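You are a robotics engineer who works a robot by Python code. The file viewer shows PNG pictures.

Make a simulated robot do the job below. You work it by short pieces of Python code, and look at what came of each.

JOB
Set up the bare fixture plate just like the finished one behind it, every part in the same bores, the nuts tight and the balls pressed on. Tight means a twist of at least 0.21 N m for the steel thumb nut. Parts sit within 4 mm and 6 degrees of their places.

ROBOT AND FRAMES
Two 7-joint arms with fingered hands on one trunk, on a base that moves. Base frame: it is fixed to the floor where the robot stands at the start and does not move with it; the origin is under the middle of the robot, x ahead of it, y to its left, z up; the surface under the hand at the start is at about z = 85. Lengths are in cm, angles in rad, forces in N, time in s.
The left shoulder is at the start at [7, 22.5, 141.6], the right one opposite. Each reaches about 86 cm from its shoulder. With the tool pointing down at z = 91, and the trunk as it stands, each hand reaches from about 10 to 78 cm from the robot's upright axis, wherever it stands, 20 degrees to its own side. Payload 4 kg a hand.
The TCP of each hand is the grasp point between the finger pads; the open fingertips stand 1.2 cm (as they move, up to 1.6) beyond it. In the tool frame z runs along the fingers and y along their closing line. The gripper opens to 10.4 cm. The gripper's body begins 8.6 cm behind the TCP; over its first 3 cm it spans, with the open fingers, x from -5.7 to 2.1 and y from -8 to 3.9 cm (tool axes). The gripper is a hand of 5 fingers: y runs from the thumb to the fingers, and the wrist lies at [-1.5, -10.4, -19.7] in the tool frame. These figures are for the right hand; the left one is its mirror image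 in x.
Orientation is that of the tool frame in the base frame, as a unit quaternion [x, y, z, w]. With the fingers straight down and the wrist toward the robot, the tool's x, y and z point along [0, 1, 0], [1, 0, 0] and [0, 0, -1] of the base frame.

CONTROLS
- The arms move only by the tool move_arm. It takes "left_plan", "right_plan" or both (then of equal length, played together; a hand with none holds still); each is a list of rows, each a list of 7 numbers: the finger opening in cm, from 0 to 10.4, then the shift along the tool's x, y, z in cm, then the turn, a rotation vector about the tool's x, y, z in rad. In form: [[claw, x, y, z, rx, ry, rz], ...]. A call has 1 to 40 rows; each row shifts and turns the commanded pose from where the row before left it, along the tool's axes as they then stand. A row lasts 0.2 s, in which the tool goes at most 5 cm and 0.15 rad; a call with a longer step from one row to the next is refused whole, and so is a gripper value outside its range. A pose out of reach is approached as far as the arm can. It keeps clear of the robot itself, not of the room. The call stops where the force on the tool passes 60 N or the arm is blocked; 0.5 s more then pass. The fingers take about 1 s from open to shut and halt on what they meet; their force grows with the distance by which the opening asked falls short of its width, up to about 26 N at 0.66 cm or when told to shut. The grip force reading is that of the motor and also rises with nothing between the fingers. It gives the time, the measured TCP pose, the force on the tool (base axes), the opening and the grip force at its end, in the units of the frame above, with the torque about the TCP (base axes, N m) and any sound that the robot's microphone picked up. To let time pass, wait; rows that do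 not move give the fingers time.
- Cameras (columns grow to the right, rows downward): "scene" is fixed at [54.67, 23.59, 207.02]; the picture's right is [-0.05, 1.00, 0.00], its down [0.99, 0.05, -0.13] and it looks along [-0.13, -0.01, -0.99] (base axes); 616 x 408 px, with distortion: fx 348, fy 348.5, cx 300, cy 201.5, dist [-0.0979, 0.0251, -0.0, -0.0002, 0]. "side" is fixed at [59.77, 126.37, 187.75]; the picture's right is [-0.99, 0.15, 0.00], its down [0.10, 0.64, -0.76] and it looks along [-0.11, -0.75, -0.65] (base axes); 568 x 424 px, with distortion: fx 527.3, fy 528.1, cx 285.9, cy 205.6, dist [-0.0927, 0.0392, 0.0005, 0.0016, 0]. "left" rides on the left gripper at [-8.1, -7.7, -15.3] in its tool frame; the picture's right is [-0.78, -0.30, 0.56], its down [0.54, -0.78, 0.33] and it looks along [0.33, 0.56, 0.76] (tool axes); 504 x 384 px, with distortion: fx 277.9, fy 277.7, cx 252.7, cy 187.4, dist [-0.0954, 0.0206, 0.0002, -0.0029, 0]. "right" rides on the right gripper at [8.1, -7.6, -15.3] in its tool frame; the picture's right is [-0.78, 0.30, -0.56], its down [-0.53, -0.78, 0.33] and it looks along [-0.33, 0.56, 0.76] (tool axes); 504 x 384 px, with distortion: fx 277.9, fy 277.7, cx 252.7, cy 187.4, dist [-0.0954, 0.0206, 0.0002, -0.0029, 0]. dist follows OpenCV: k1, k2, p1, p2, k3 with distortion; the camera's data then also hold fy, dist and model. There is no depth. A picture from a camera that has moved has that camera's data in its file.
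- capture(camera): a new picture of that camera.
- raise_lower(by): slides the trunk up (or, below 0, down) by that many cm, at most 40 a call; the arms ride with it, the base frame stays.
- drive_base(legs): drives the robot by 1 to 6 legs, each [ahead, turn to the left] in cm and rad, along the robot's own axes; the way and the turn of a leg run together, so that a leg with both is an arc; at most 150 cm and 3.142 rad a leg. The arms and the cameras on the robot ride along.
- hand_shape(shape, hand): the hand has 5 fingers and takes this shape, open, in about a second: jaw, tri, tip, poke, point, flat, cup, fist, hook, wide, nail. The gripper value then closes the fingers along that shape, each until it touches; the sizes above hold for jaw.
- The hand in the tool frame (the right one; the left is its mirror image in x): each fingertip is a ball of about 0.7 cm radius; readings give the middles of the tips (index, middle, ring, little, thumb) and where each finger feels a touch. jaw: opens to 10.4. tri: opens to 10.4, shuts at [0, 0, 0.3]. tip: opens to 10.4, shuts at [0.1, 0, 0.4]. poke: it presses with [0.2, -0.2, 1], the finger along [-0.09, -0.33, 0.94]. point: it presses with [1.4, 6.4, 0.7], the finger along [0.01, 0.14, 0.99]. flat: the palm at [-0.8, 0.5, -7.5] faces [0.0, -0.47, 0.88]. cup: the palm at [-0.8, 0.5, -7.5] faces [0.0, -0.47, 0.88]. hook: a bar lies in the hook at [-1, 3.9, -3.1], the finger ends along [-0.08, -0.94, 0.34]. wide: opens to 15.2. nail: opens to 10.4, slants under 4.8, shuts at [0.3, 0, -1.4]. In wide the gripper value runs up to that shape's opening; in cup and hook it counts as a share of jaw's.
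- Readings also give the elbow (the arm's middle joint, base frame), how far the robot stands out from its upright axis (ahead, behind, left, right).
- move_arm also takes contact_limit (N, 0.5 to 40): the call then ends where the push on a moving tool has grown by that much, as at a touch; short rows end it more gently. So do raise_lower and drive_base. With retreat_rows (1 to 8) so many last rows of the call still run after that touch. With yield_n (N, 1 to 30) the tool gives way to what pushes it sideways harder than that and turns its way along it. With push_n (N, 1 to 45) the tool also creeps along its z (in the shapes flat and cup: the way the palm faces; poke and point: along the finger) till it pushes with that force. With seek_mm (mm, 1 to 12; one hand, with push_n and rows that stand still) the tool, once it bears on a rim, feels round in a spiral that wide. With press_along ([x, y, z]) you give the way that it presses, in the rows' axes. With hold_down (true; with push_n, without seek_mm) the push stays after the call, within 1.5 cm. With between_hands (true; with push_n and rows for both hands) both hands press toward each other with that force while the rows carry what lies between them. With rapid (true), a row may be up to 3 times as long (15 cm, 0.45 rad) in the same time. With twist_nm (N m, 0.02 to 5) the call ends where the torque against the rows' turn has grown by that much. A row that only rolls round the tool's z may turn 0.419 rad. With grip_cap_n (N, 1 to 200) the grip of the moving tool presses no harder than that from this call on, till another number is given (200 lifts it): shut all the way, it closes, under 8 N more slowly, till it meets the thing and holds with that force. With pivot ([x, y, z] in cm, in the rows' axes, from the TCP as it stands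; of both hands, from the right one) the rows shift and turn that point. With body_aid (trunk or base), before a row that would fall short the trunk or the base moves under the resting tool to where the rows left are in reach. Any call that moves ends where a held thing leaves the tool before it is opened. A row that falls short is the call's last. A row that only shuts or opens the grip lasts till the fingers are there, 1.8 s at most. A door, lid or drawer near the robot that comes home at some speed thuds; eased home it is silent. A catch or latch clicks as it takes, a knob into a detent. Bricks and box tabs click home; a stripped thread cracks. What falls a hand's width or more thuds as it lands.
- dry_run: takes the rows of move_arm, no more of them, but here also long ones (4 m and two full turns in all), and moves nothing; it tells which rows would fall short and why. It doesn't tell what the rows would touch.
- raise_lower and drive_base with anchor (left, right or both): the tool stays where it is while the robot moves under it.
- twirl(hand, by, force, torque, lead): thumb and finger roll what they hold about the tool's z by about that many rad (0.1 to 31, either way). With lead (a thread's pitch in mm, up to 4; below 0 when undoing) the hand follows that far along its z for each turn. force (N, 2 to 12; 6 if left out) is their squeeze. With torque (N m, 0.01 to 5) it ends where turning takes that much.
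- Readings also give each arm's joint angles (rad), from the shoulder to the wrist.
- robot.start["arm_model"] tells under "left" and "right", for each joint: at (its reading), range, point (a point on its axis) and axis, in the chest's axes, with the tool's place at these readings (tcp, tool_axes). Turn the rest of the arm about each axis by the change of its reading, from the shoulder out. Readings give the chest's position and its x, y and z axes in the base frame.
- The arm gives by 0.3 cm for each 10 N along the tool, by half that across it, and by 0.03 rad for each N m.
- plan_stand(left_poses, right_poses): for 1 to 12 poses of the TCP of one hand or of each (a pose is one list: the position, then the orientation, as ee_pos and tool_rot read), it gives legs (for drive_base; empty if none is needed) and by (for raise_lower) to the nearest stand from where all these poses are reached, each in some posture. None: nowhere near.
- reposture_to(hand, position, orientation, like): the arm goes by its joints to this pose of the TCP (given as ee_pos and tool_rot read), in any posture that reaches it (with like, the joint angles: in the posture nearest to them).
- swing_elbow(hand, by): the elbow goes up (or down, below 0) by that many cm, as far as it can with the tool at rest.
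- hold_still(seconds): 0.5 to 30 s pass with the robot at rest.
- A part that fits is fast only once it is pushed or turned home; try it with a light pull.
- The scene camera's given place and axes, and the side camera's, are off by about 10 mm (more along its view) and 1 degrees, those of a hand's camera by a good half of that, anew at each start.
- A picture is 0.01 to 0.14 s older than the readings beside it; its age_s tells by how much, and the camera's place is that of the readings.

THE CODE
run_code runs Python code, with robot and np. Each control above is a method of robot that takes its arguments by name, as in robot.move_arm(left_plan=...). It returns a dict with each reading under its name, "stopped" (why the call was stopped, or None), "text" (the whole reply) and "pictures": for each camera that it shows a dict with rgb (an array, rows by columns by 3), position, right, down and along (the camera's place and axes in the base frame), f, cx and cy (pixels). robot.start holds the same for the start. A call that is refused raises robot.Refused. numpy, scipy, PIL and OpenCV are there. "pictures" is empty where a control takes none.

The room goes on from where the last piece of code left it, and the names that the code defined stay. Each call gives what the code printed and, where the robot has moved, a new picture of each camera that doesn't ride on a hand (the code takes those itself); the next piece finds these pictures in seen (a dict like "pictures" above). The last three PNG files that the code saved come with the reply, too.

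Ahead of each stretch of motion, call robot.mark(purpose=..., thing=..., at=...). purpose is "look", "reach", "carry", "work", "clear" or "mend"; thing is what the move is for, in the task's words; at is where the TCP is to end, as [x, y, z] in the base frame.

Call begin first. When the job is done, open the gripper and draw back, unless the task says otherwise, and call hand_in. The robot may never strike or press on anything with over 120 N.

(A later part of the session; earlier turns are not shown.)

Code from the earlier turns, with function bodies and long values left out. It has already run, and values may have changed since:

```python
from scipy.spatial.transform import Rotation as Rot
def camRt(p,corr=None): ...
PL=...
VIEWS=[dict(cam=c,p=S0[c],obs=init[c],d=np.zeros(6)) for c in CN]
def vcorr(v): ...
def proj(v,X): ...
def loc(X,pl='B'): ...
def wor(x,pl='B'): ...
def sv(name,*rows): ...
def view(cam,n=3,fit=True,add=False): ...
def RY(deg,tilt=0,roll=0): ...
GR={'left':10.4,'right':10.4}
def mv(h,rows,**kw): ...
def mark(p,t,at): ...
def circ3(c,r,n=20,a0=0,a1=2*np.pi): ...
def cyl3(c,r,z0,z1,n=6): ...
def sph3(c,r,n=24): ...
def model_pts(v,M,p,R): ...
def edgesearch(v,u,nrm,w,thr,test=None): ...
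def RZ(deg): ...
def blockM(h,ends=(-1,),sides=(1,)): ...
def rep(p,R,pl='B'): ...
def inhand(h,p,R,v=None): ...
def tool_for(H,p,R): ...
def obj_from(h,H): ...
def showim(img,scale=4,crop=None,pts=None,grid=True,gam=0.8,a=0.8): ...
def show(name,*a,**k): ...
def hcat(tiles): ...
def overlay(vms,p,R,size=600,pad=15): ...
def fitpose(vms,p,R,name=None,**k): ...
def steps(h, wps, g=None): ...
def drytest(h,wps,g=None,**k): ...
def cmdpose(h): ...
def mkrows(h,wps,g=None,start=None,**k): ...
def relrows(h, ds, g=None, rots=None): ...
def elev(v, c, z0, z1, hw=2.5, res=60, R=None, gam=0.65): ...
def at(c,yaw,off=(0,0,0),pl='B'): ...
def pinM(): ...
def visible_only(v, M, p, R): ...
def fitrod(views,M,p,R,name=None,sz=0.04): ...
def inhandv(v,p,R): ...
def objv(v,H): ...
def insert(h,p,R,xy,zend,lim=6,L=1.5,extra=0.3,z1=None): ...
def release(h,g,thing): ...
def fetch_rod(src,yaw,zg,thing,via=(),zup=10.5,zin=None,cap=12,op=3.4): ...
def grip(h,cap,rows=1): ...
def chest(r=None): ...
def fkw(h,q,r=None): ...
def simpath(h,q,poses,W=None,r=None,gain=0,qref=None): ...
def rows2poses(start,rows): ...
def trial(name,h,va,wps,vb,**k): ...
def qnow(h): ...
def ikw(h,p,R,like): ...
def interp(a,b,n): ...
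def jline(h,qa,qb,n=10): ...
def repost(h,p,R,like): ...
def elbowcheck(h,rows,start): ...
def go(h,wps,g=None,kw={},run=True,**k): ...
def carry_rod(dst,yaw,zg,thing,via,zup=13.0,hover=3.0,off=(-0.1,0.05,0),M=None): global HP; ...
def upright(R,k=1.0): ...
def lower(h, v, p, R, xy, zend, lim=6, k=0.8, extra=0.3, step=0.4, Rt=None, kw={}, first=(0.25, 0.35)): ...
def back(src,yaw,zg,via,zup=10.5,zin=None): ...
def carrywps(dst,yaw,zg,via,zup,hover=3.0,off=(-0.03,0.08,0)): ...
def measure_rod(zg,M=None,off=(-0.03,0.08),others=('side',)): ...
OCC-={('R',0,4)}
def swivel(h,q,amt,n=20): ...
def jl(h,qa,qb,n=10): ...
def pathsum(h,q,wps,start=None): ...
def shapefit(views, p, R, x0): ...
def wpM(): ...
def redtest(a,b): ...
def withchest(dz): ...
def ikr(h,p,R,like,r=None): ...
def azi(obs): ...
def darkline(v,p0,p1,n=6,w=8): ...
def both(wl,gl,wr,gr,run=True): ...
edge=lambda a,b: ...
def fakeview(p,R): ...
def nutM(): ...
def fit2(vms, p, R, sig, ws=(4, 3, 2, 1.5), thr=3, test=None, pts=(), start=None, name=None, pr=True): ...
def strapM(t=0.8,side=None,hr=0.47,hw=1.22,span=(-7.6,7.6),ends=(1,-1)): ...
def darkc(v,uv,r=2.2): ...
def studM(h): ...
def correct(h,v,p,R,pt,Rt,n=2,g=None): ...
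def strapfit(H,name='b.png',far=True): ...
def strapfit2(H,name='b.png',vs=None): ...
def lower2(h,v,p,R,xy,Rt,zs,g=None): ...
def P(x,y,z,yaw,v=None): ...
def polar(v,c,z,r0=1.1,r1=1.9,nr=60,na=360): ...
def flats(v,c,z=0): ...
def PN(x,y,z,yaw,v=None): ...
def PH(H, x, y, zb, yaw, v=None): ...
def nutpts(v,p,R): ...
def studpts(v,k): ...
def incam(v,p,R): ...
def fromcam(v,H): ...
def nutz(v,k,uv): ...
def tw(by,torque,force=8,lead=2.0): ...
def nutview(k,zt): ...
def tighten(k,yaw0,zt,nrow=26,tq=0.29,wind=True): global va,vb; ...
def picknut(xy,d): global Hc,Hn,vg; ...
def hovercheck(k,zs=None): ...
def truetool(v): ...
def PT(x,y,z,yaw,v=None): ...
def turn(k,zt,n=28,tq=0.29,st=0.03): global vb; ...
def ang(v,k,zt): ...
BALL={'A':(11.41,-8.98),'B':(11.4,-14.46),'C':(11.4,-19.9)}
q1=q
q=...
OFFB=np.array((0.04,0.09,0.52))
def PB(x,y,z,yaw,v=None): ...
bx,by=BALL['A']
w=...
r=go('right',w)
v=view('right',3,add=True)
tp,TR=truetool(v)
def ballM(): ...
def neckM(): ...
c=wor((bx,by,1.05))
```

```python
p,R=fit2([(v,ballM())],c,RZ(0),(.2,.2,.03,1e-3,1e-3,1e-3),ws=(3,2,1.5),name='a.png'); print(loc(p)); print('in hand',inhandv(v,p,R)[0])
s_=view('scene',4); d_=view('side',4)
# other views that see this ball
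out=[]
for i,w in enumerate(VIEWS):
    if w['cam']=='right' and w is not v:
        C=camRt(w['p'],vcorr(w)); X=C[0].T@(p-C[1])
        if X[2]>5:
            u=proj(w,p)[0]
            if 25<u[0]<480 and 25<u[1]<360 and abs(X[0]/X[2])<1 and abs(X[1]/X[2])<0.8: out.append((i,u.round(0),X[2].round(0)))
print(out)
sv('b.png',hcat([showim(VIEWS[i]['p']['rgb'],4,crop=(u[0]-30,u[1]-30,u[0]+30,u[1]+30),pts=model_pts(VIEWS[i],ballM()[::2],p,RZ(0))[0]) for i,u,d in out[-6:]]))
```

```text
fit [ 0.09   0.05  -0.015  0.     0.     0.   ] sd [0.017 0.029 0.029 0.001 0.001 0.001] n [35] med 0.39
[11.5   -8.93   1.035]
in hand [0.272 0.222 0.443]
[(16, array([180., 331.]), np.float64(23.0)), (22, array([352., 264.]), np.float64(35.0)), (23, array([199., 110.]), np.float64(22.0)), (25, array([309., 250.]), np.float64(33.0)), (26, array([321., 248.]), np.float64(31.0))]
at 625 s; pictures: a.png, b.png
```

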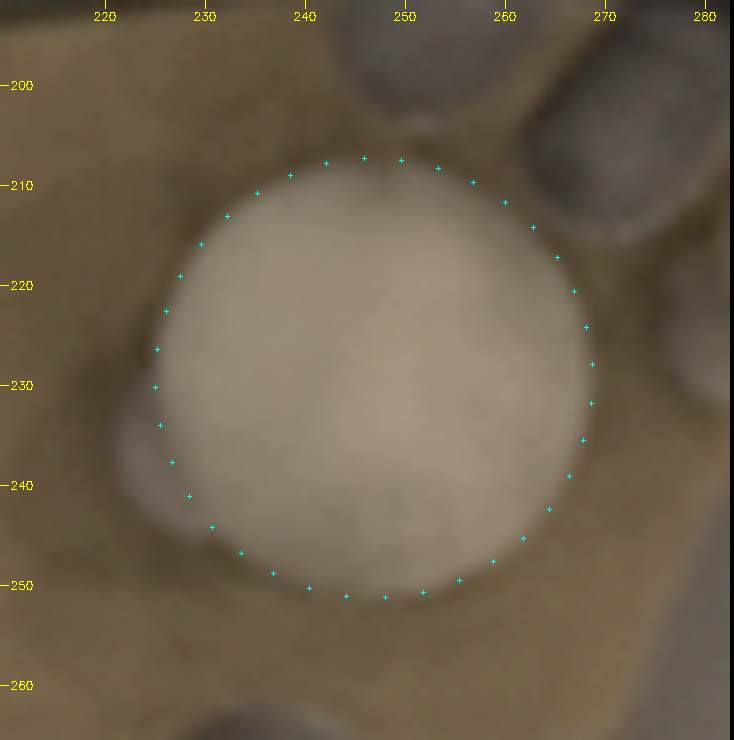

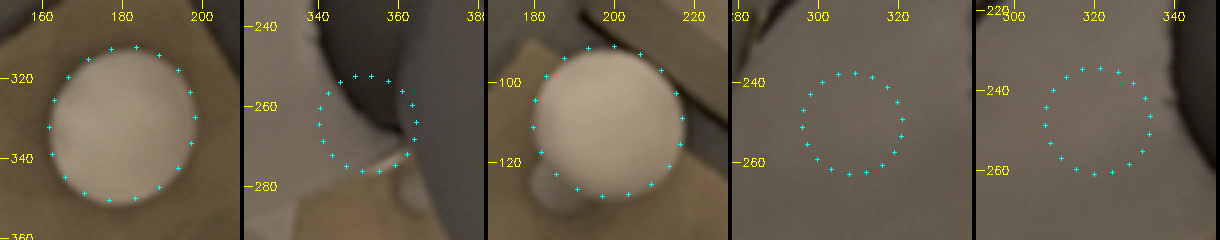

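```python
p,R=fit2([(v,ballM()),(VIEWS[16],ballM()),(VIEWS[23],ballM())],p,RZ(0),(.2,.2,.2,1e-3,1e-3,1e-3),ws=(2,1.5)); print(loc(p)); hb=inhandv(v,p,R)[0]; print('in hand',hb)
ZB=loc(p)[2]
d=hb-np.array([0.06,0.06,0.52]); print(d)
r=mv('right',[[GR['right'],*map(float,d),0,0,0]])
r=grip('right',12)
v=view('right',3,add=True); vg=v; tp,TR=truetool(v); print(loc(tp))
p,R=fit2([(v,ballM())],p,RZ(0),(.2,.2,.03,1e-3,1e-3,1e-3),ws=(3,2,1.5)); print(loc(p)); print('in hand',inhandv(v,p,R)[0])
show('a.png',v['p']['rgb'],10,crop=(210,195,290,270),pts=model_pts(v,ballM()+neckM(),p,RZ(0))[0],gam=0.6)
```

```text
fit [ 0.007 -0.071 -0.091  0.     0.     0.   ] sd [0.012 0.013 0.023 0.001 0.001 0.001] n [35, 36, 34] med 0.23
[11.507 -9.001  0.945]
in hand [0.223 0.273 0.534]
[0.163 0.213 0.014]
t 625.7 stopped: None
  right loc [11.53 -9.    1.54] yaw -39.8 zax [-0.003 -0.003 -1.   ] F [-0.1, 0.4, -0.1] M [-0.02, -0.04, -0.01] open 4.39 gf 0.1 elb [8.44, -17.99, 116.73]
  > right joints allow a turn about the tool's z of: [1.222, -1.92]
  > stops so far: 1
t 627.0 stopped: None
  right loc [11.55 -9.01  1.57] yaw -39.8 zax [-0.003 -0.003 -1.   ] F [0.0, -0.7, 0.6] M [0.01, -0.01, 0.01] open 2.46 gf 8.4 elb [8.44, -17.99, 116.73]
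  > left_mean force: [-0.22, 0.22, -0.14]
  > right_mean force: [-0.09, -0.03, 0.22]
  > right_touch: [-, [-0.52, 1.21, 0.62], -, -, [-0.17, -1.63, 0.46]]
  > right joints allow a turn about the tool's z of: [1.222, -1.92]
  > stops so far: 1
[[0.89, 1.79, 0.41], [-0.89, 1.71, 0.36], [-2.58, -0.7, -5.5], [-3.71, -0.83, -6.23], [0.0, -2.31, 0.34]]
right bores 12 rms before 0.77 after 0.09 d [-0.101  0.011 -0.065  0.     0.002  0.   ]
[11.504 -9.089  1.524]
fit [-0.149  0.093 -0.009  0.     0.     0.   ] sd [0.017 0.028 0.029 0.001 0.001 0.001] n [32] med 0.23
[11.358 -8.908  0.935]
in hand [ 0.048 -0.229  0.588]
at 627 s; pictures: scene, side, a.png
```

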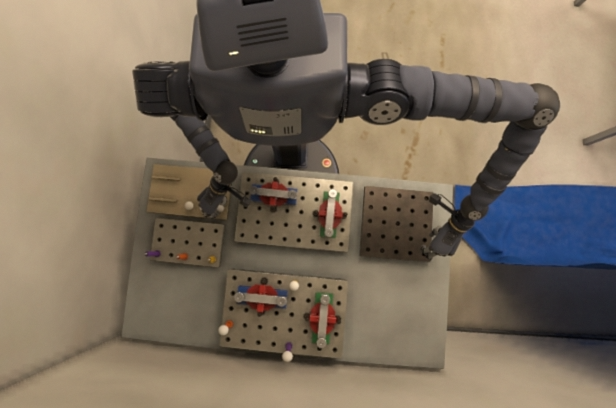

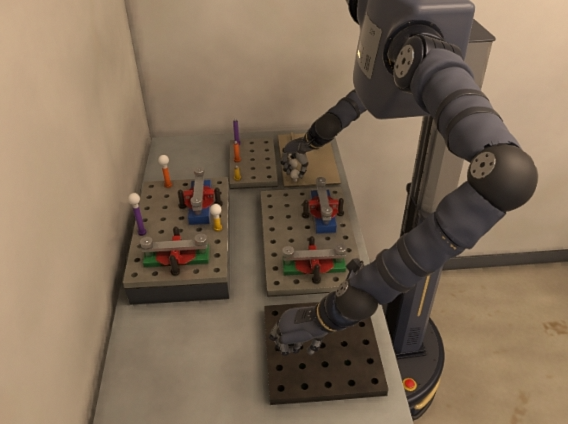

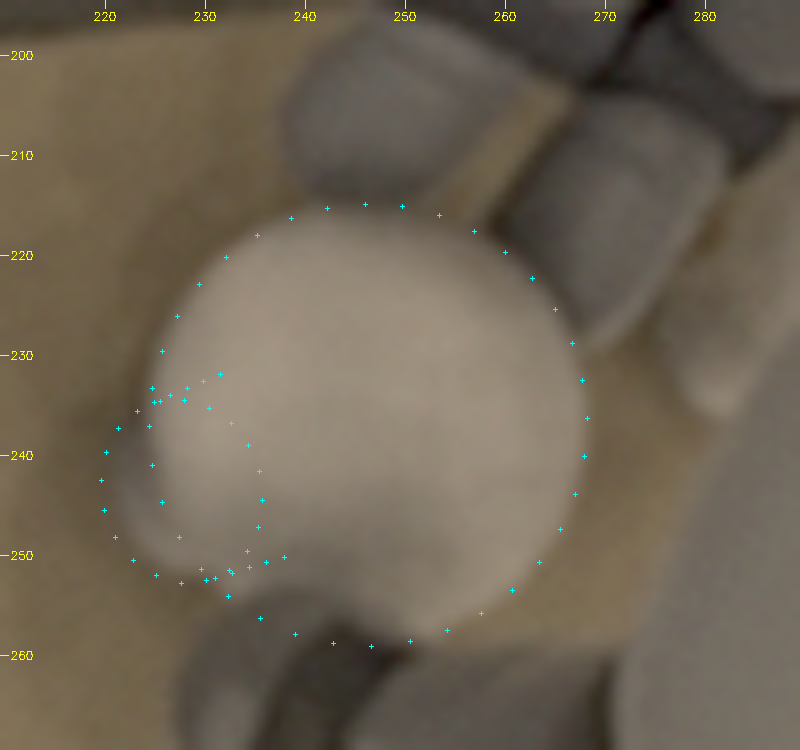

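```python
POST={'y':(29.49,-9.49,4.0),'o':(29.49,-19.49,6.5),'p':(29.49,-29.49,9.0)}
Hb=inhandv(v,p,RZ(0))
x,y,zt=POST['y']; tp,TR=cmdpose('right')
w=[(tp+[0,0,1.0],TR,0.8),(tp+[0,0,4.0],TR,2.5),PH(Hb,x-5,y,zt+5.3,-32,3.5),PH(Hb,x,y,zt+5.0,-30,2),PH(Hb,x,y,zt+4.4,-30,1.0)]
mark('carry','ball',w[-1][0]-[0,0,1.7])
r=go('right',w,kw=dict(grip_cap_n=18)); print(r['right_fingertips'])
v=view('right',3,add=True); tp,TR=truetool(v); print(loc(tp)); p,R=objv(v,Hb); rep(p,R)
d_=view('side',4); u=proj(d_,p)[0]
def postM(h): return cyl3((0,0),0.75,0.7,h-0.1,8)+circ3((0,0,0.5),1.1,20)+circ3((0,0,h),0.75,12)+cyl3((0,0),0.35,h+0.1,h+0.9,3)
def neckM(L=2.5): return circ3((0,0,-L),0.7,20)+cyl3((0,0),0.7,-L+.1,-1.5,4)
pp=wor((x,y,0))
sv('a.png',hcat([showim(v['p']['rgb'],7,crop=(175,190,295,285),pts=np.r_[model_pts(v,ballM()+neckM(),p,R)[0],model_pts(v,postM(zt),pp,RZ(0))[0]],gam=0.6),showim(d_['p']['rgb'],13,crop=(u[0]-22,u[1]-18,u[0]+22,u[1]+33))]))
```

```text
sim elbow y min -19.2 max -18.1, z min 113.4, wrist y min -2.9, margin 0.34, end [ 23. -19. 113.] [-0.07  0.42 -0.43  1.97 -0.23 -1.43  1.13]
t 629.7 stopped: None
  right loc [29.65 -9.72  9.17] yaw -30.0 zax [-0.003  0.001 -1.   ] F [-0.4, 0.2, 0.4] M [-0.04, -0.03, -0.01] open 1.89 gf 12.6 elb [22.4, -18.5, 113.31]
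  > right_touch: [[0.68, 1.13, 0.56], [-0.55, 1.12, 0.48], -, -, [0.02, -1.49, 0.49]]
  > right joints allow a turn about the tool's z of: [1.222, -4.538]
  > stops so far: 1
[[0.91, 1.5, 0.48], [-0.84, 1.5, 0.42], [-2.46, -0.49, -6.52], [-3.75, -0.48, -7.02], [0.0, -1.98, 0.24]]
right bores 8 rms before 0.78 after 0.05 d [ 0.015  0.054  0.094 -0.     0.001 -0.001]
[29.621 -9.731  9.077]
obj loc [29.45 -9.57  8.49] yaw 9.81 up [ 0.003 -0.004  1.   ]
at 630 s; pictures: scene, side, a.png
```

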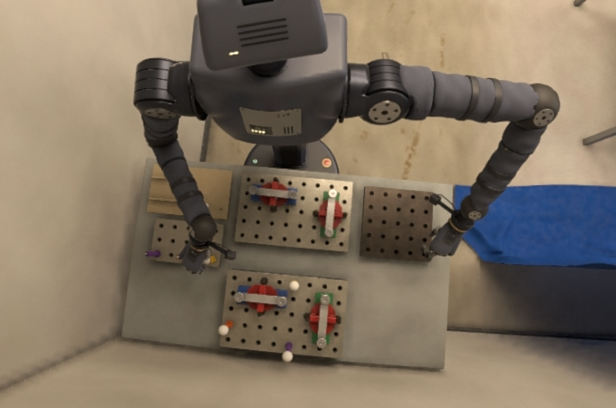

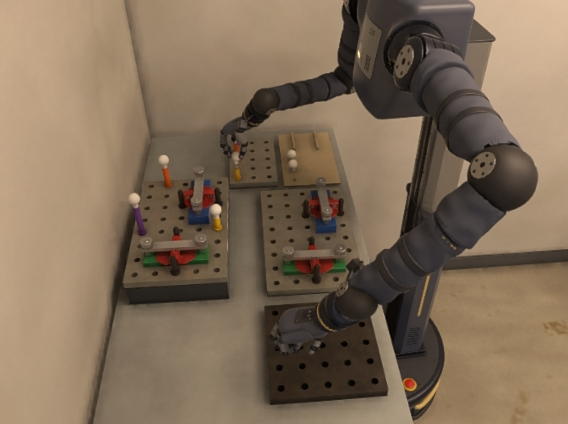

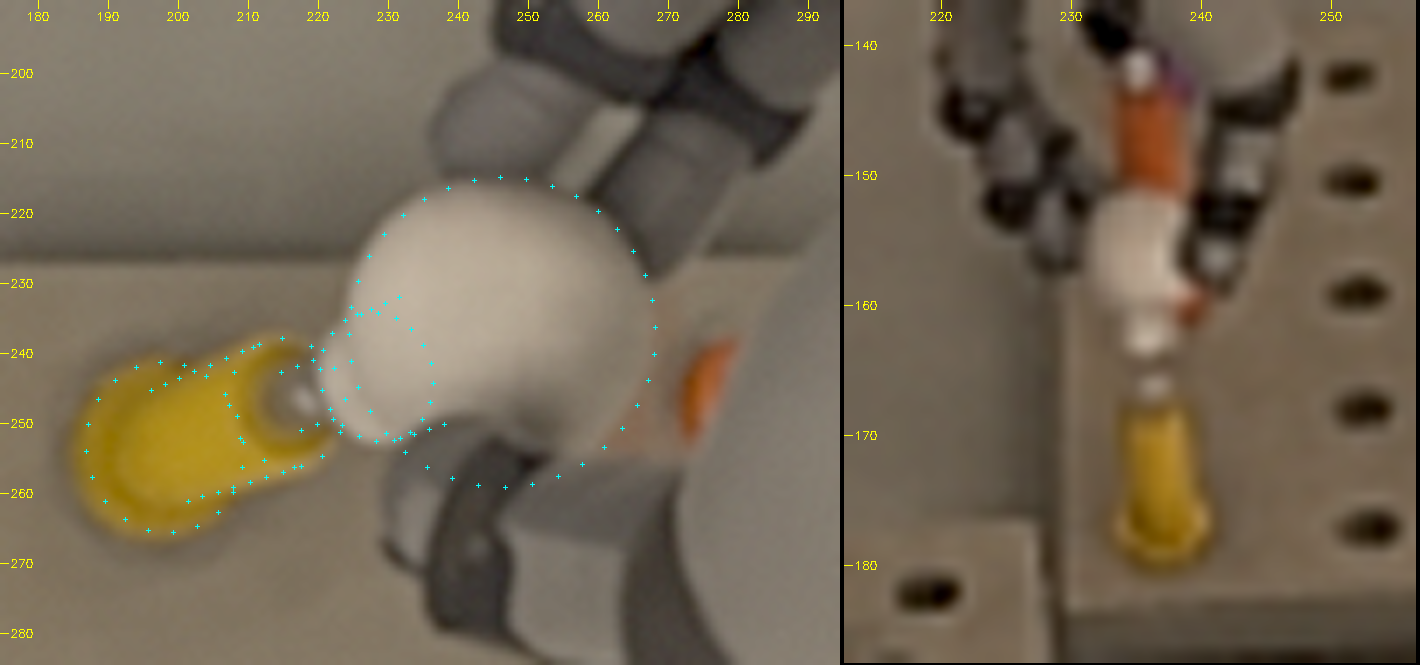

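```python
def notinside(v,M,p,R,c,rad,extra=None):
    u=model_pts(v,M,p,R)[0]; uc=proj(v,c)[0]; rp=rad*v['p']['f']/np.linalg.norm(c-camRt(v['p'],vcorr(v))[1])
    return [m for m,a in zip(M,u) if np.linalg.norm(a-uc)>rp and (extra is None or extra(a))]
def thumbfree(a): return not (a[0]>230.5 and a[1]>247.5) and not (a[0]>262 and a[1]>246)
def postM(h): return cyl3((0,0),0.75,1.3,h-0.1,8)+circ3((0,0,0.0),1.1,24)+circ3((0,0,h),0.72,16)
def outer(v,M,p,R,zc):
    # keep only the ring points that form the outline toward the camera's far/near side
    return M
def fitball(v,p,R,name=None,sz=0.03):
    Mb=[m for m,a in zip(ballM(),model_pts(v,ballM(),p,R)[0]) if thumbfree(a)]
    Mn=notinside(v,circ3((0,0,-2.5),0.7,40),p,R,p,1.58,thumbfree)
    return fit2([(v,Mb+Mn)],p,R,(.15,.15,sz,.08,.08,1e-3),ws=(2,1.5,1.5),thr=2,name=name)
def fitpost(v,xy,h,c,name=None):
    pp=wor((*xy,0)); C=camRt(v['p'],vcorr(v))[1]; d=RZ(0).T@(C-pp); a=np.arctan2(d[1],d[0])
    M=cyl3((0,0),0.75,1.6,h-0.1,10)+circ3((0,0,0.0),1.1,14,a-1.4,a+1.5)+circ3((0,0,h),0.72,10,a-1.4,a+1.5)
    M=notinside(v,M,pp,RZ(0),c,1.6)
    return fit2([(v,M)],pp,RZ(0),(.08,.08,.01,.03,.03,1e-3),ws=(2,1.5,1.5),thr=2,name=name)
pb,Rb=fitball(v,p,R,'a.png'); rep(pb,Rb); nb=pb-2.5*Rb[:,2]; print('neck bottom',loc(nb),'in hand',inhandv(v,pb,Rb)[0])
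pp,Rp=fitpost(v,(x,y),zt,pb,'b.png'); rep(pp,Rp); sp=pp+(zt+0.9)*Rp[:,2]; print('spigot top',loc(sp))
sv('c.png',hcat([elev(v,wor((x,y,0)),-0.5,9,hw=2,res=70),elev(d_,wor((x,y,0)),-0.5,9,hw=2,res=70)]))
```

```text
fit [-0.017  0.049 -0.002 -0.023 -0.007 -0.   ] sd [0.026 0.029 0.029 0.014 0.015 0.001] n [42] med 0.25
obj loc [29.42 -9.53  8.49] yaw 9.81 up [-0.007  0.017  1.   ]
neck bottom [29.438 -9.572  5.988] in hand [ 0.075 -0.273  0.59 ]
fit [-0.019 -0.034  0.     0.015 -0.001 -0.   ] sd [0.027 0.031 0.01  0.011 0.01  0.001] n [44] med 0.28
obj loc [29.47 -9.52  0.  ] yaw -0.00 up [-0.001 -0.015  1.   ]
spigot top [29.467 -9.598  4.9  ]
at 630 s; pictures: a.png, b.png, c.png
```

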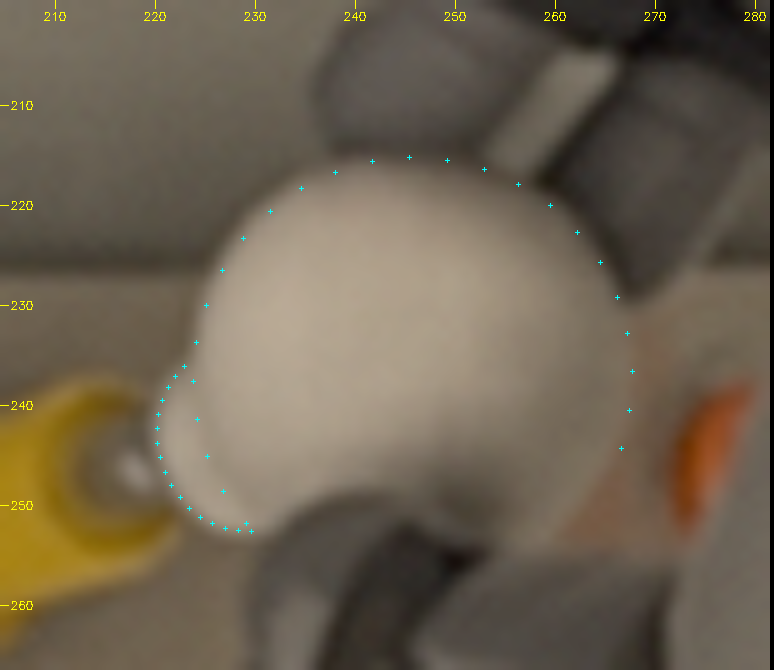

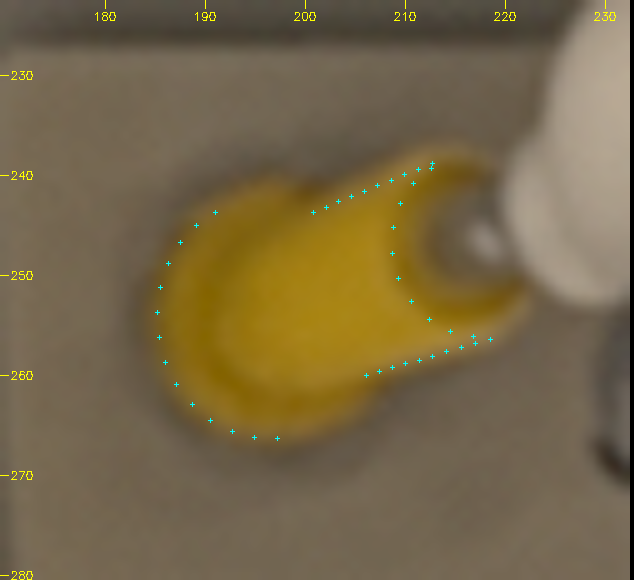

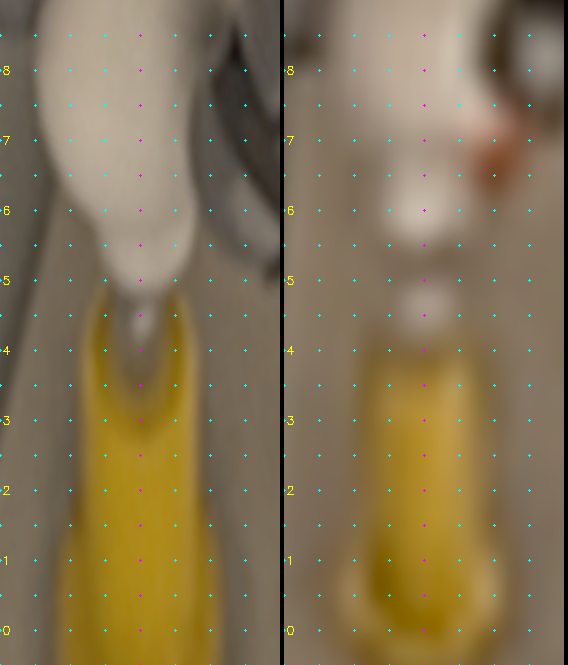

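```python
Hc=incam(v,pb,Rb); Hb=inhandv(v,pb,Rb)
mark('work','ball',truetool(v)[0]-[0,0,1.9])
r=mv('right',relrows('right',[(0.03,0.03,-0.4)]+[(0,0,-0.25)]*7),contact_limit=5)
def ballcheck(k,xy=None):
    x,y,zt=POST[k]
    if xy: x,y=xy
    v=view('right',3); p,R=fromcam(v,Hc); print('tool',loc(truetool(v)[0])); rep(p,R)
    d_=view('side',4)
    sv('a.png',hcat([showim(v['p']['rgb'],6,crop=(165,190,295,295),pts=model_pts(v,ballM()[::2]+neckM(),p,R)[0],gam=0.6),elev(v,wor((x,y,0)),zt-4,zt+5,hw=2,res=70),elev(d_,wor((x,y,0)),zt-4,zt+5,hw=2,res=70)]))
    return v,p,R
v,p,R=ballcheck('y')
```

```text
t 632.1 stopped: stopped in row 8 (right hand): the force on the tool changed by as much as was asked; the commanded pose now lies on the row's line, as far along as the tool got
  right loc [29.63 -9.59  7.2 ] yaw -30.1 zax [-0.003  0.001 -1.   ] F [0.1, -0.8, 1.3] M [0.01, -0.02, -0.02] open 1.83 gf 18.0 elb [22.52, -18.16, 113.32]
  > right_touch: [[0.63, 1.11, 0.49], [-0.65, 1.07, 0.52], -, -, [-0.04, -1.58, 0.46]]
  > right joints allow a turn about the tool's z of: [1.396, -4.538]
  > heard: snap
  > stops so far: 1
  > stopped in row 8 (right hand): the force on the tool changed by as much as was asked; the commanded pose now lies on the row's line, as far along as the tool got
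right bores 8 rms before 0.52 after 0.06 d [-0.009  0.026 -0.056 -0.001  0.001  0.   ]
tool [29.696 -9.692  7.247]
obj loc [29.49 -9.49  6.66] yaw 9.80 up [-0.008  0.016  1.   ]
at 632 s; pictures: scene, side, a.png
```

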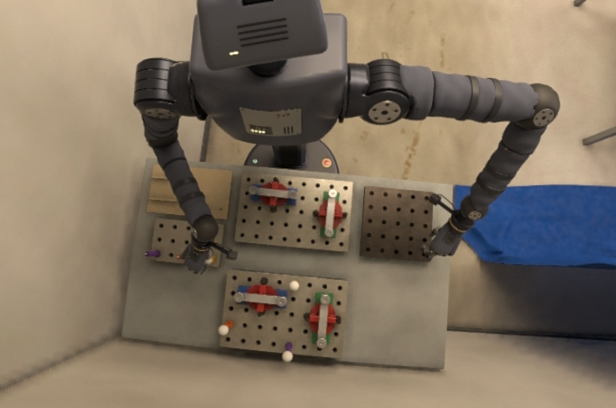

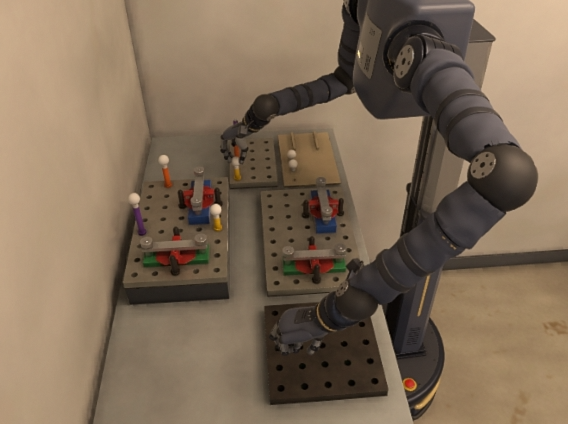

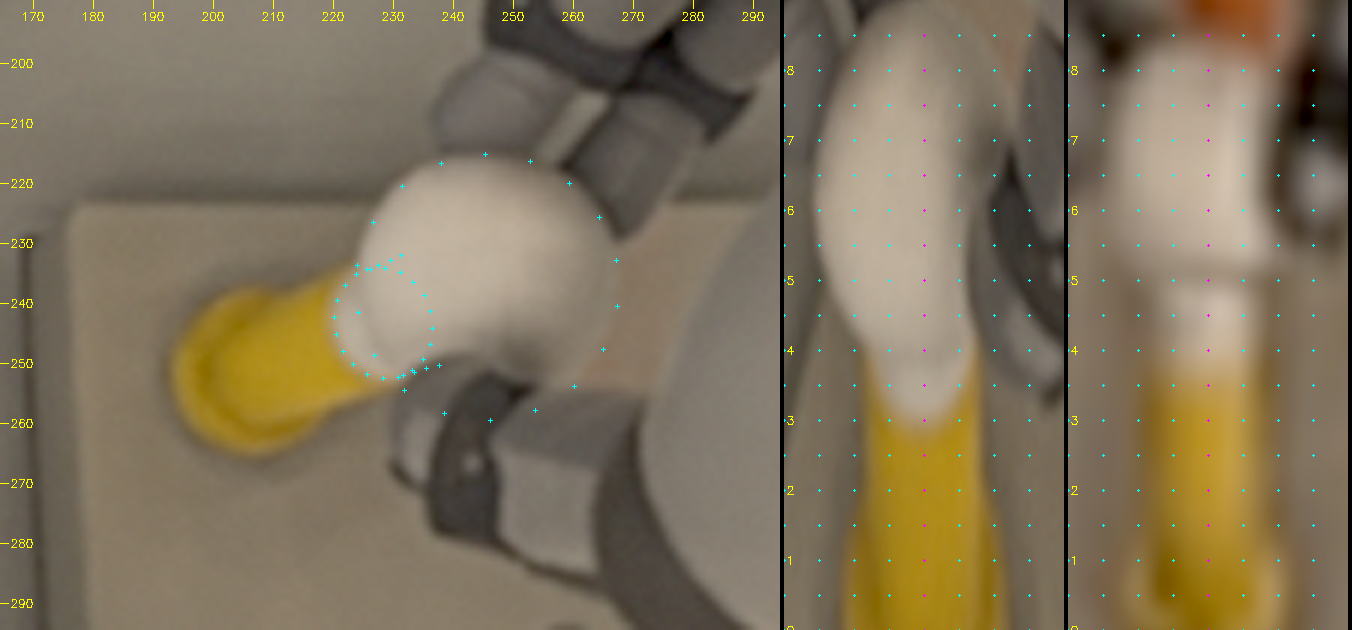

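```python
mark('carry','yellow post with its ball',wor((0,20,7.2)))
r=mv('right',relrows('right',[(0,0,0.4),(0,0,0.7),(0,0,0.9),(0,0,0.9)]),contact_limit=10)
v,p,R=ballcheck('y'); print(r['right_fingertips'])
```

```text
t 633.7 stopped: None
  right loc [29.54 -9.68 10.31] yaw -30.1 zax [-0.003  0.001 -1.   ] F [-0.2, -0.3, 0.0] M [0.01, 0.01, -0.02] open 1.78 gf 18.2 elb [22.85, -18.96, 113.36]
  > right_touch: [[0.64, 1.11, 0.5], [-0.6, 1.08, 0.46], -, -, [0.08, -1.48, 0.35]]
  > right joints allow a turn about the tool's z of: [1.222, -4.538]
  > stops so far: 1
right bores 8 rms before 0.83 after 0.07 d [-0.064  0.05   0.023 -0.001 -0.001  0.001]
tool [29.593 -9.715 10.3  ]
obj loc [29.39 -9.51  9.71] yaw 9.79 up [-0.007  0.016  1.   ]
[[0.91, 1.5, 0.48], [-0.98, 1.52, 0.36], [-2.46, -0.49, -6.52], [-3.75, -0.48, -7.02], [-0.06, -1.85, 0.3]]
at 634 s; pictures: scene, side, a.png
```

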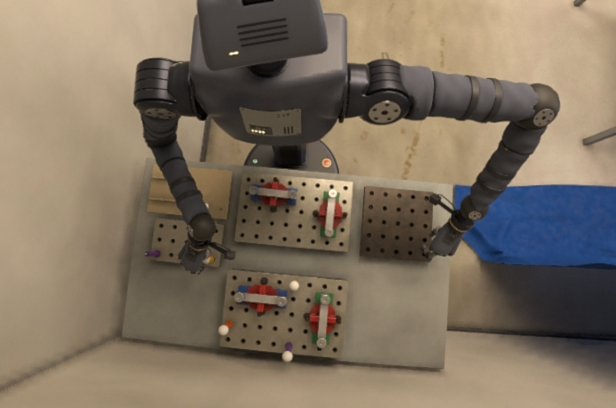

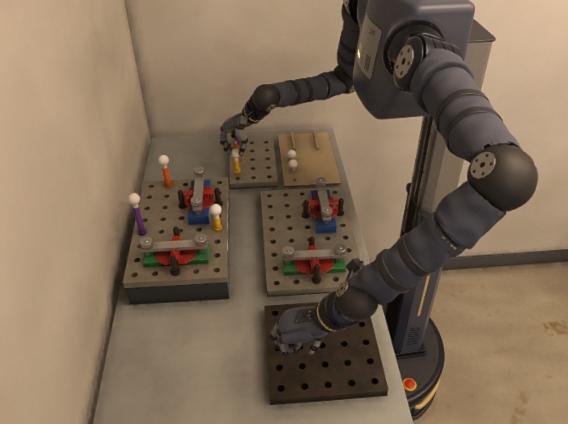

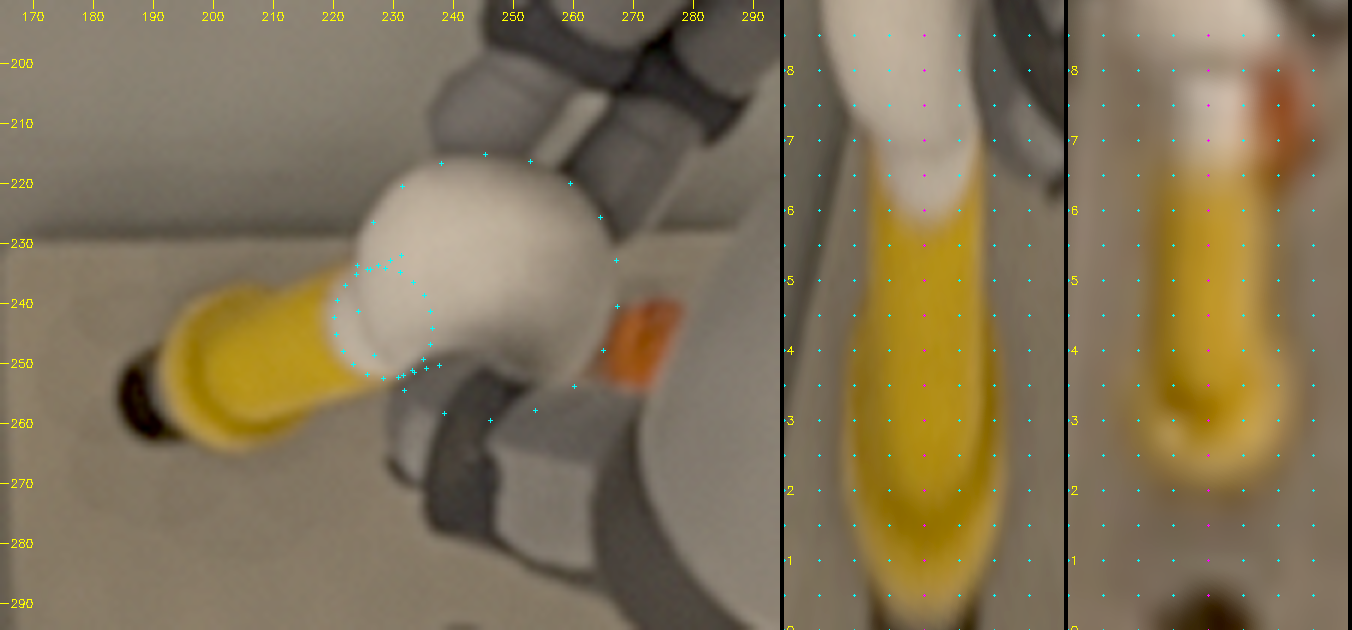

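```python
def rodM(h,v,p,R):
    # model about the ball's centre; h = height of the post's top over its collar's foot
    z0=-(h+2.62); C=camRt(v['p'],vcorr(v))[1]; d=R.T@(C-(p+z0*R[:,2])); a=np.arctan2(d[1],d[0])
    Mb=[m for m,u in zip(ballM(),model_pts(v,ballM(),p,R)[0]) if thumbfree(u)]
    M=cyl3((0,0),0.75,z0+1.8,z0+h-0.1,10)+circ3((0,0,z0),1.1,16,a-1.45,a+1.6)
    return Mb+notinside(v,M,p,R,p,1.62,thumbfree)
def sideM(h,ball=True):
    z0=-(h+2.62); return cyl3((0,0),0.75,z0+1.4,z0+h-0.2,8)
def fitpb(v,p,R,h,others=(),name='b.png'):
    p,R=fit2([(v,rodM(h,v,p,R))]+[(o,sideM(h)) for o in others],p,R,(.12,.12,.04,.05,.05,1e-3),ws=(3,2,1.5,1.5),thr=2.5,name=name); rep(p,R)
    print('collar',loc(p-(h+2.62)*R[:,2]),'tip',loc(p-(h+4.12)*R[:,2])); return p,R
p,R=fitpb(v,p,R,4.0); Hb=inhandv(v,p,R); Hc=incam(v,p,R); print(Hb[0],Hb[1][:,2])
w=[PH(Hb,23,-4,9.7,-18),PH(Hb,17,12,9.7,8),PH(Hb,14,21.3,9.7,20,3),PH(Hb,2.5,21.3,9.7,40,3),PH(Hb,0,20.1,9.5,45,1.5),PH(Hb,0,20,8.8,45,1.0)]
go('right',w,run=False)
```

```text
fit [ 0.006  0.042 -0.001  0.043 -0.004  0.   ] sd [0.023 0.032 0.038 0.006 0.006 0.001] n [57] med 0.28
obj loc [29.39 -9.47  9.71] yaw 9.79 up [-0.004 -0.027  1.   ]
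collar [29.418 -9.292  3.091] tip [29.424 -9.252  1.592]
[ 0.111 -0.295  0.592] [-0.027  0.006 -1.   ]
  sim elbow y min -19.1 max -8.1, z min 110.9, wrist y min -2.3, margin 0.35, end [ 18. -14. 112.] [-0.15  0.31 -1.37  2.11 -0.47 -1.25  0.67]
   18 rows every row is in reach
at 634 s; pictures: scene, side, b.png
```

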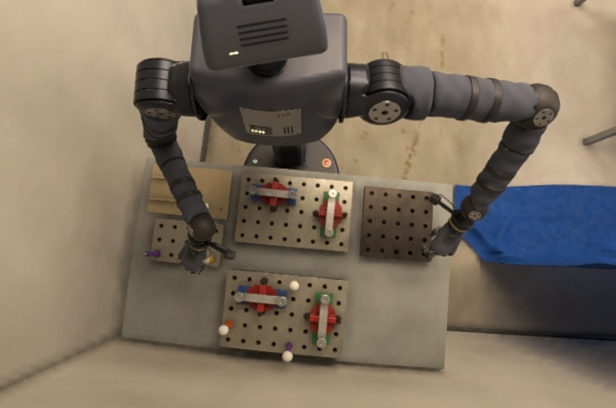

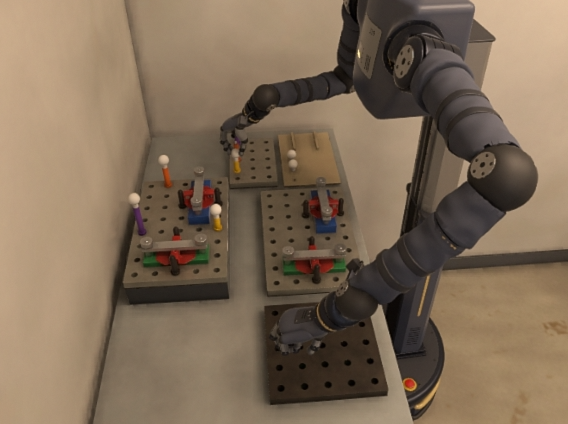

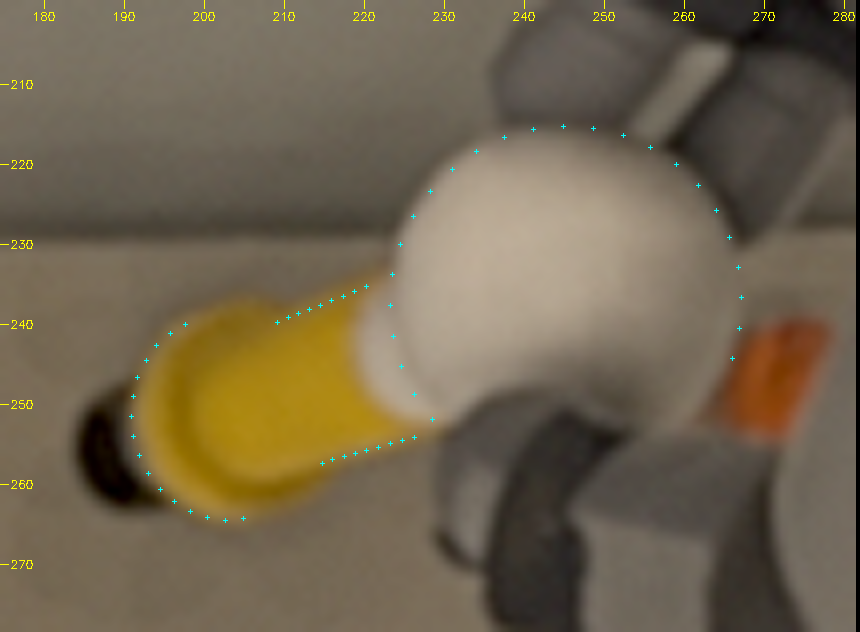

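```python
def PU(H,x,y,z,yaw,v=None):
    R=RY(yaw); a=R@H[1][:,2]; c=np.cross(a,[0,0,1.]); R=Rot.from_rotvec(c).as_matrix()@R; p=wor((x,y,z))-R@H[0]
    return (p,R) if v is None else (p,R,v)
w=[PU(Hb,23,-4,9.7,-18),PU(Hb,17,12,9.7,8),PU(Hb,14,21.3,9.7,20,3),PU(Hb,2.5,21.3,9.7,40,3),PU(Hb,0,20.1,9.5,45,1.5),PU(Hb,0,20,8.8,45,1.0)]
mark('carry','yellow post with its ball',w[-1][0]-[0,0,2.15])
r=go('right',w)
OCC.discard(('R',2,4)); OCC.add(('B',0,4))
v=view('right',3,add=True); p,R=fromcam(v,Hc); rep(p,R)
p,R=fitpb(v,p,R,4.0)
d_=view('side',4)
sv('a.png',hcat([showim(v['p']['rgb'],2,gam=0.7),elev(d_,wor((0,20,0)),-1,10,hw=2,res=70)]))
```

```text
sim elbow y min -18.9 max -7.8, z min 110.9, wrist y min -2.2, margin 0.36, end [ 18. -14. 112.] [-0.15  0.31 -1.39  2.1  -0.51 -1.27  0.67]
t 637.8 stopped: None
  right loc [ 0.51 20.17  9.38] yaw 45.1 zax [ 0.024 -0.02  -1.   ] F [0.9, 0.0, -0.6] M [0.04, 0.0, 0.01] open 1.76 gf 17.5 elb [18.33, -13.93, 112.02]
  > right_touch: [[0.65, 1.14, 0.6], [-0.59, 1.09, 0.47], -, -, [0.03, -1.42, 0.39]]
  > right joints allow a turn about the tool's z of: [0.873, -3.142]
  > stops so far: 1
right bores 19 rms before 1.06 after 0.08 d [-0.009 -0.086 -0.061  0.002 -0.001  0.001]
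obj loc [ 0.2  20.01  8.79] yaw 84.98 up [-0.002  0.003  1.   ]
fit [ 0.067  0.006 -0.004  0.012  0.002 -0.   ] sd [0.019 0.032 0.038 0.006 0.005 0.001] n [61] med 0.26
obj loc [ 0.2  20.08  8.79] yaw 84.98 up [0.01  0.003 1.   ]
collar [ 0.135 20.056  2.169] tip [ 0.119 20.051  0.669]
at 638 s; pictures: scene, side, b.png, a.png
```

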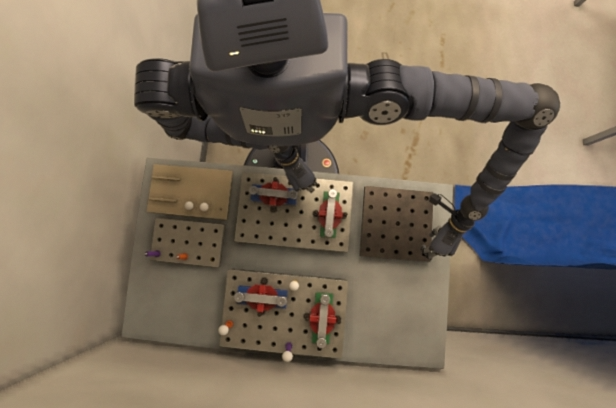

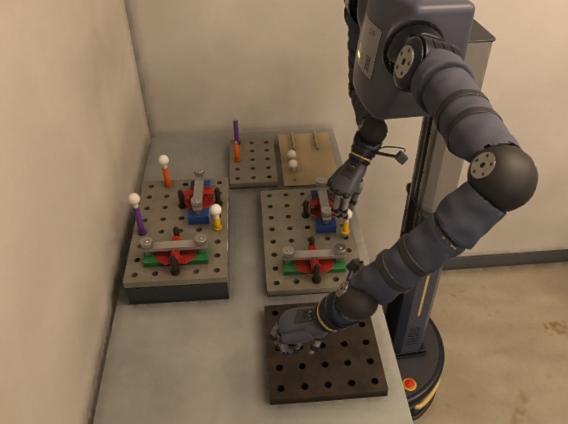

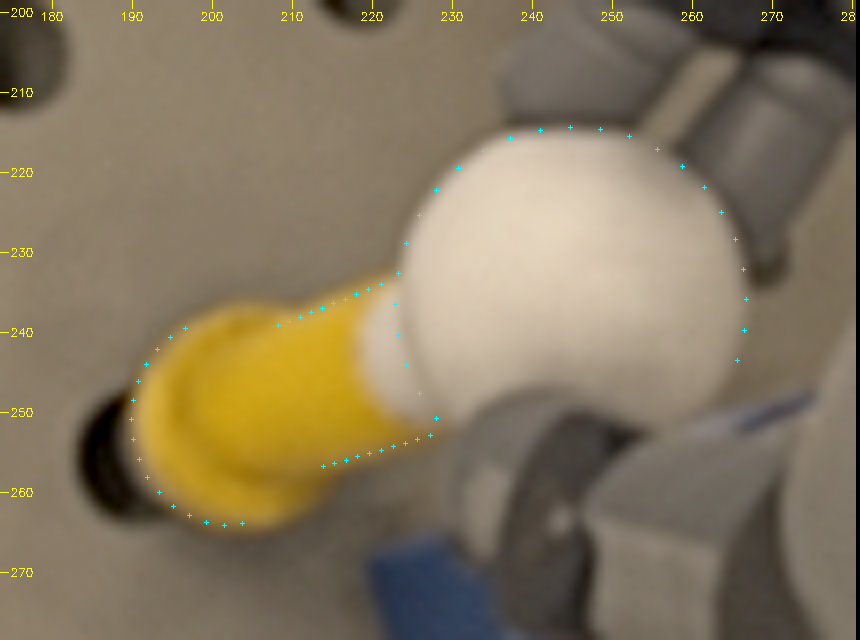

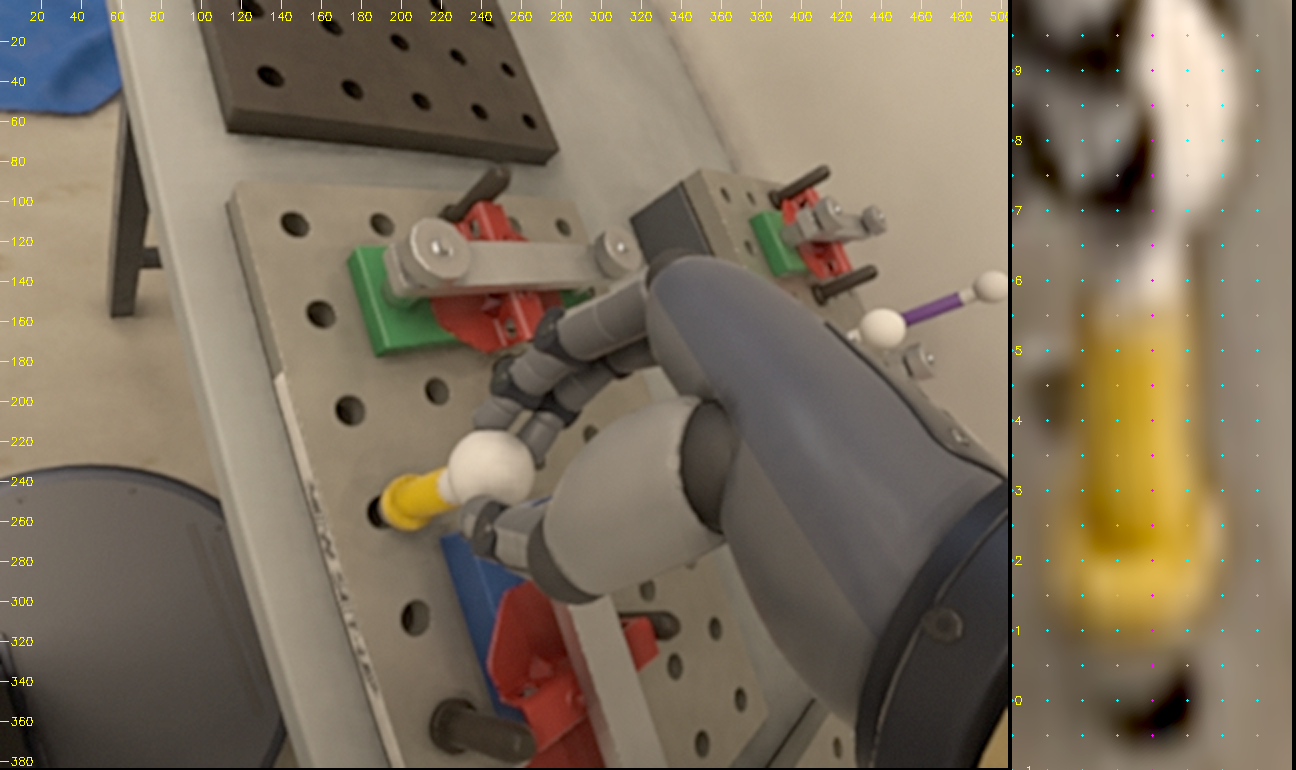

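```python
Hc=incam(v,p,R)
r=mv('right',relrows('right',[(-0.15,-0.05,-0.25),(0,0,-0.3)]+[(0,0,-0.32)]*6),contact_limit=6)
v,p,R=ballcheck('y',(0,20))
```

```text
t 640.2 stopped: stopped in row 8 (right hand): the force on the tool changed by as much as was asked; the commanded pose now lies on the row's line, as far along as the tool got
  right loc [ 0.02 20.12  7.39] yaw 45.1 zax [ 0.023 -0.021 -0.999] F [-0.8, 0.0, -0.3] M [-0.02, 0.01, 0.0] open 1.76 gf 17.9 elb [18.28, -14.25, 112.06]
  > right_touch: [[0.82, 0.99, 0.57], [-0.63, 1.1, 0.45], -, -, [-0.05, -1.4, 0.38]]
  > right joints allow a turn about the tool's z of: [0.873, -3.142]
  > stops so far: 1
  > stopped in row 8 (right hand): the force on the tool changed by as much as was asked; the commanded pose now lies on the row's line, as far along as the tool got
right bores 16 rms before 0.45 after 0.06 d [ 0.053  0.045  0.017 -0.     0.    -0.   ]
tool [ 0.114 20.184  7.321]
obj loc [-0.16 20.11  6.72] yaw 84.92 up [0.011 0.005 1.   ]
at 640 s; pictures: scene, side, a.png
```

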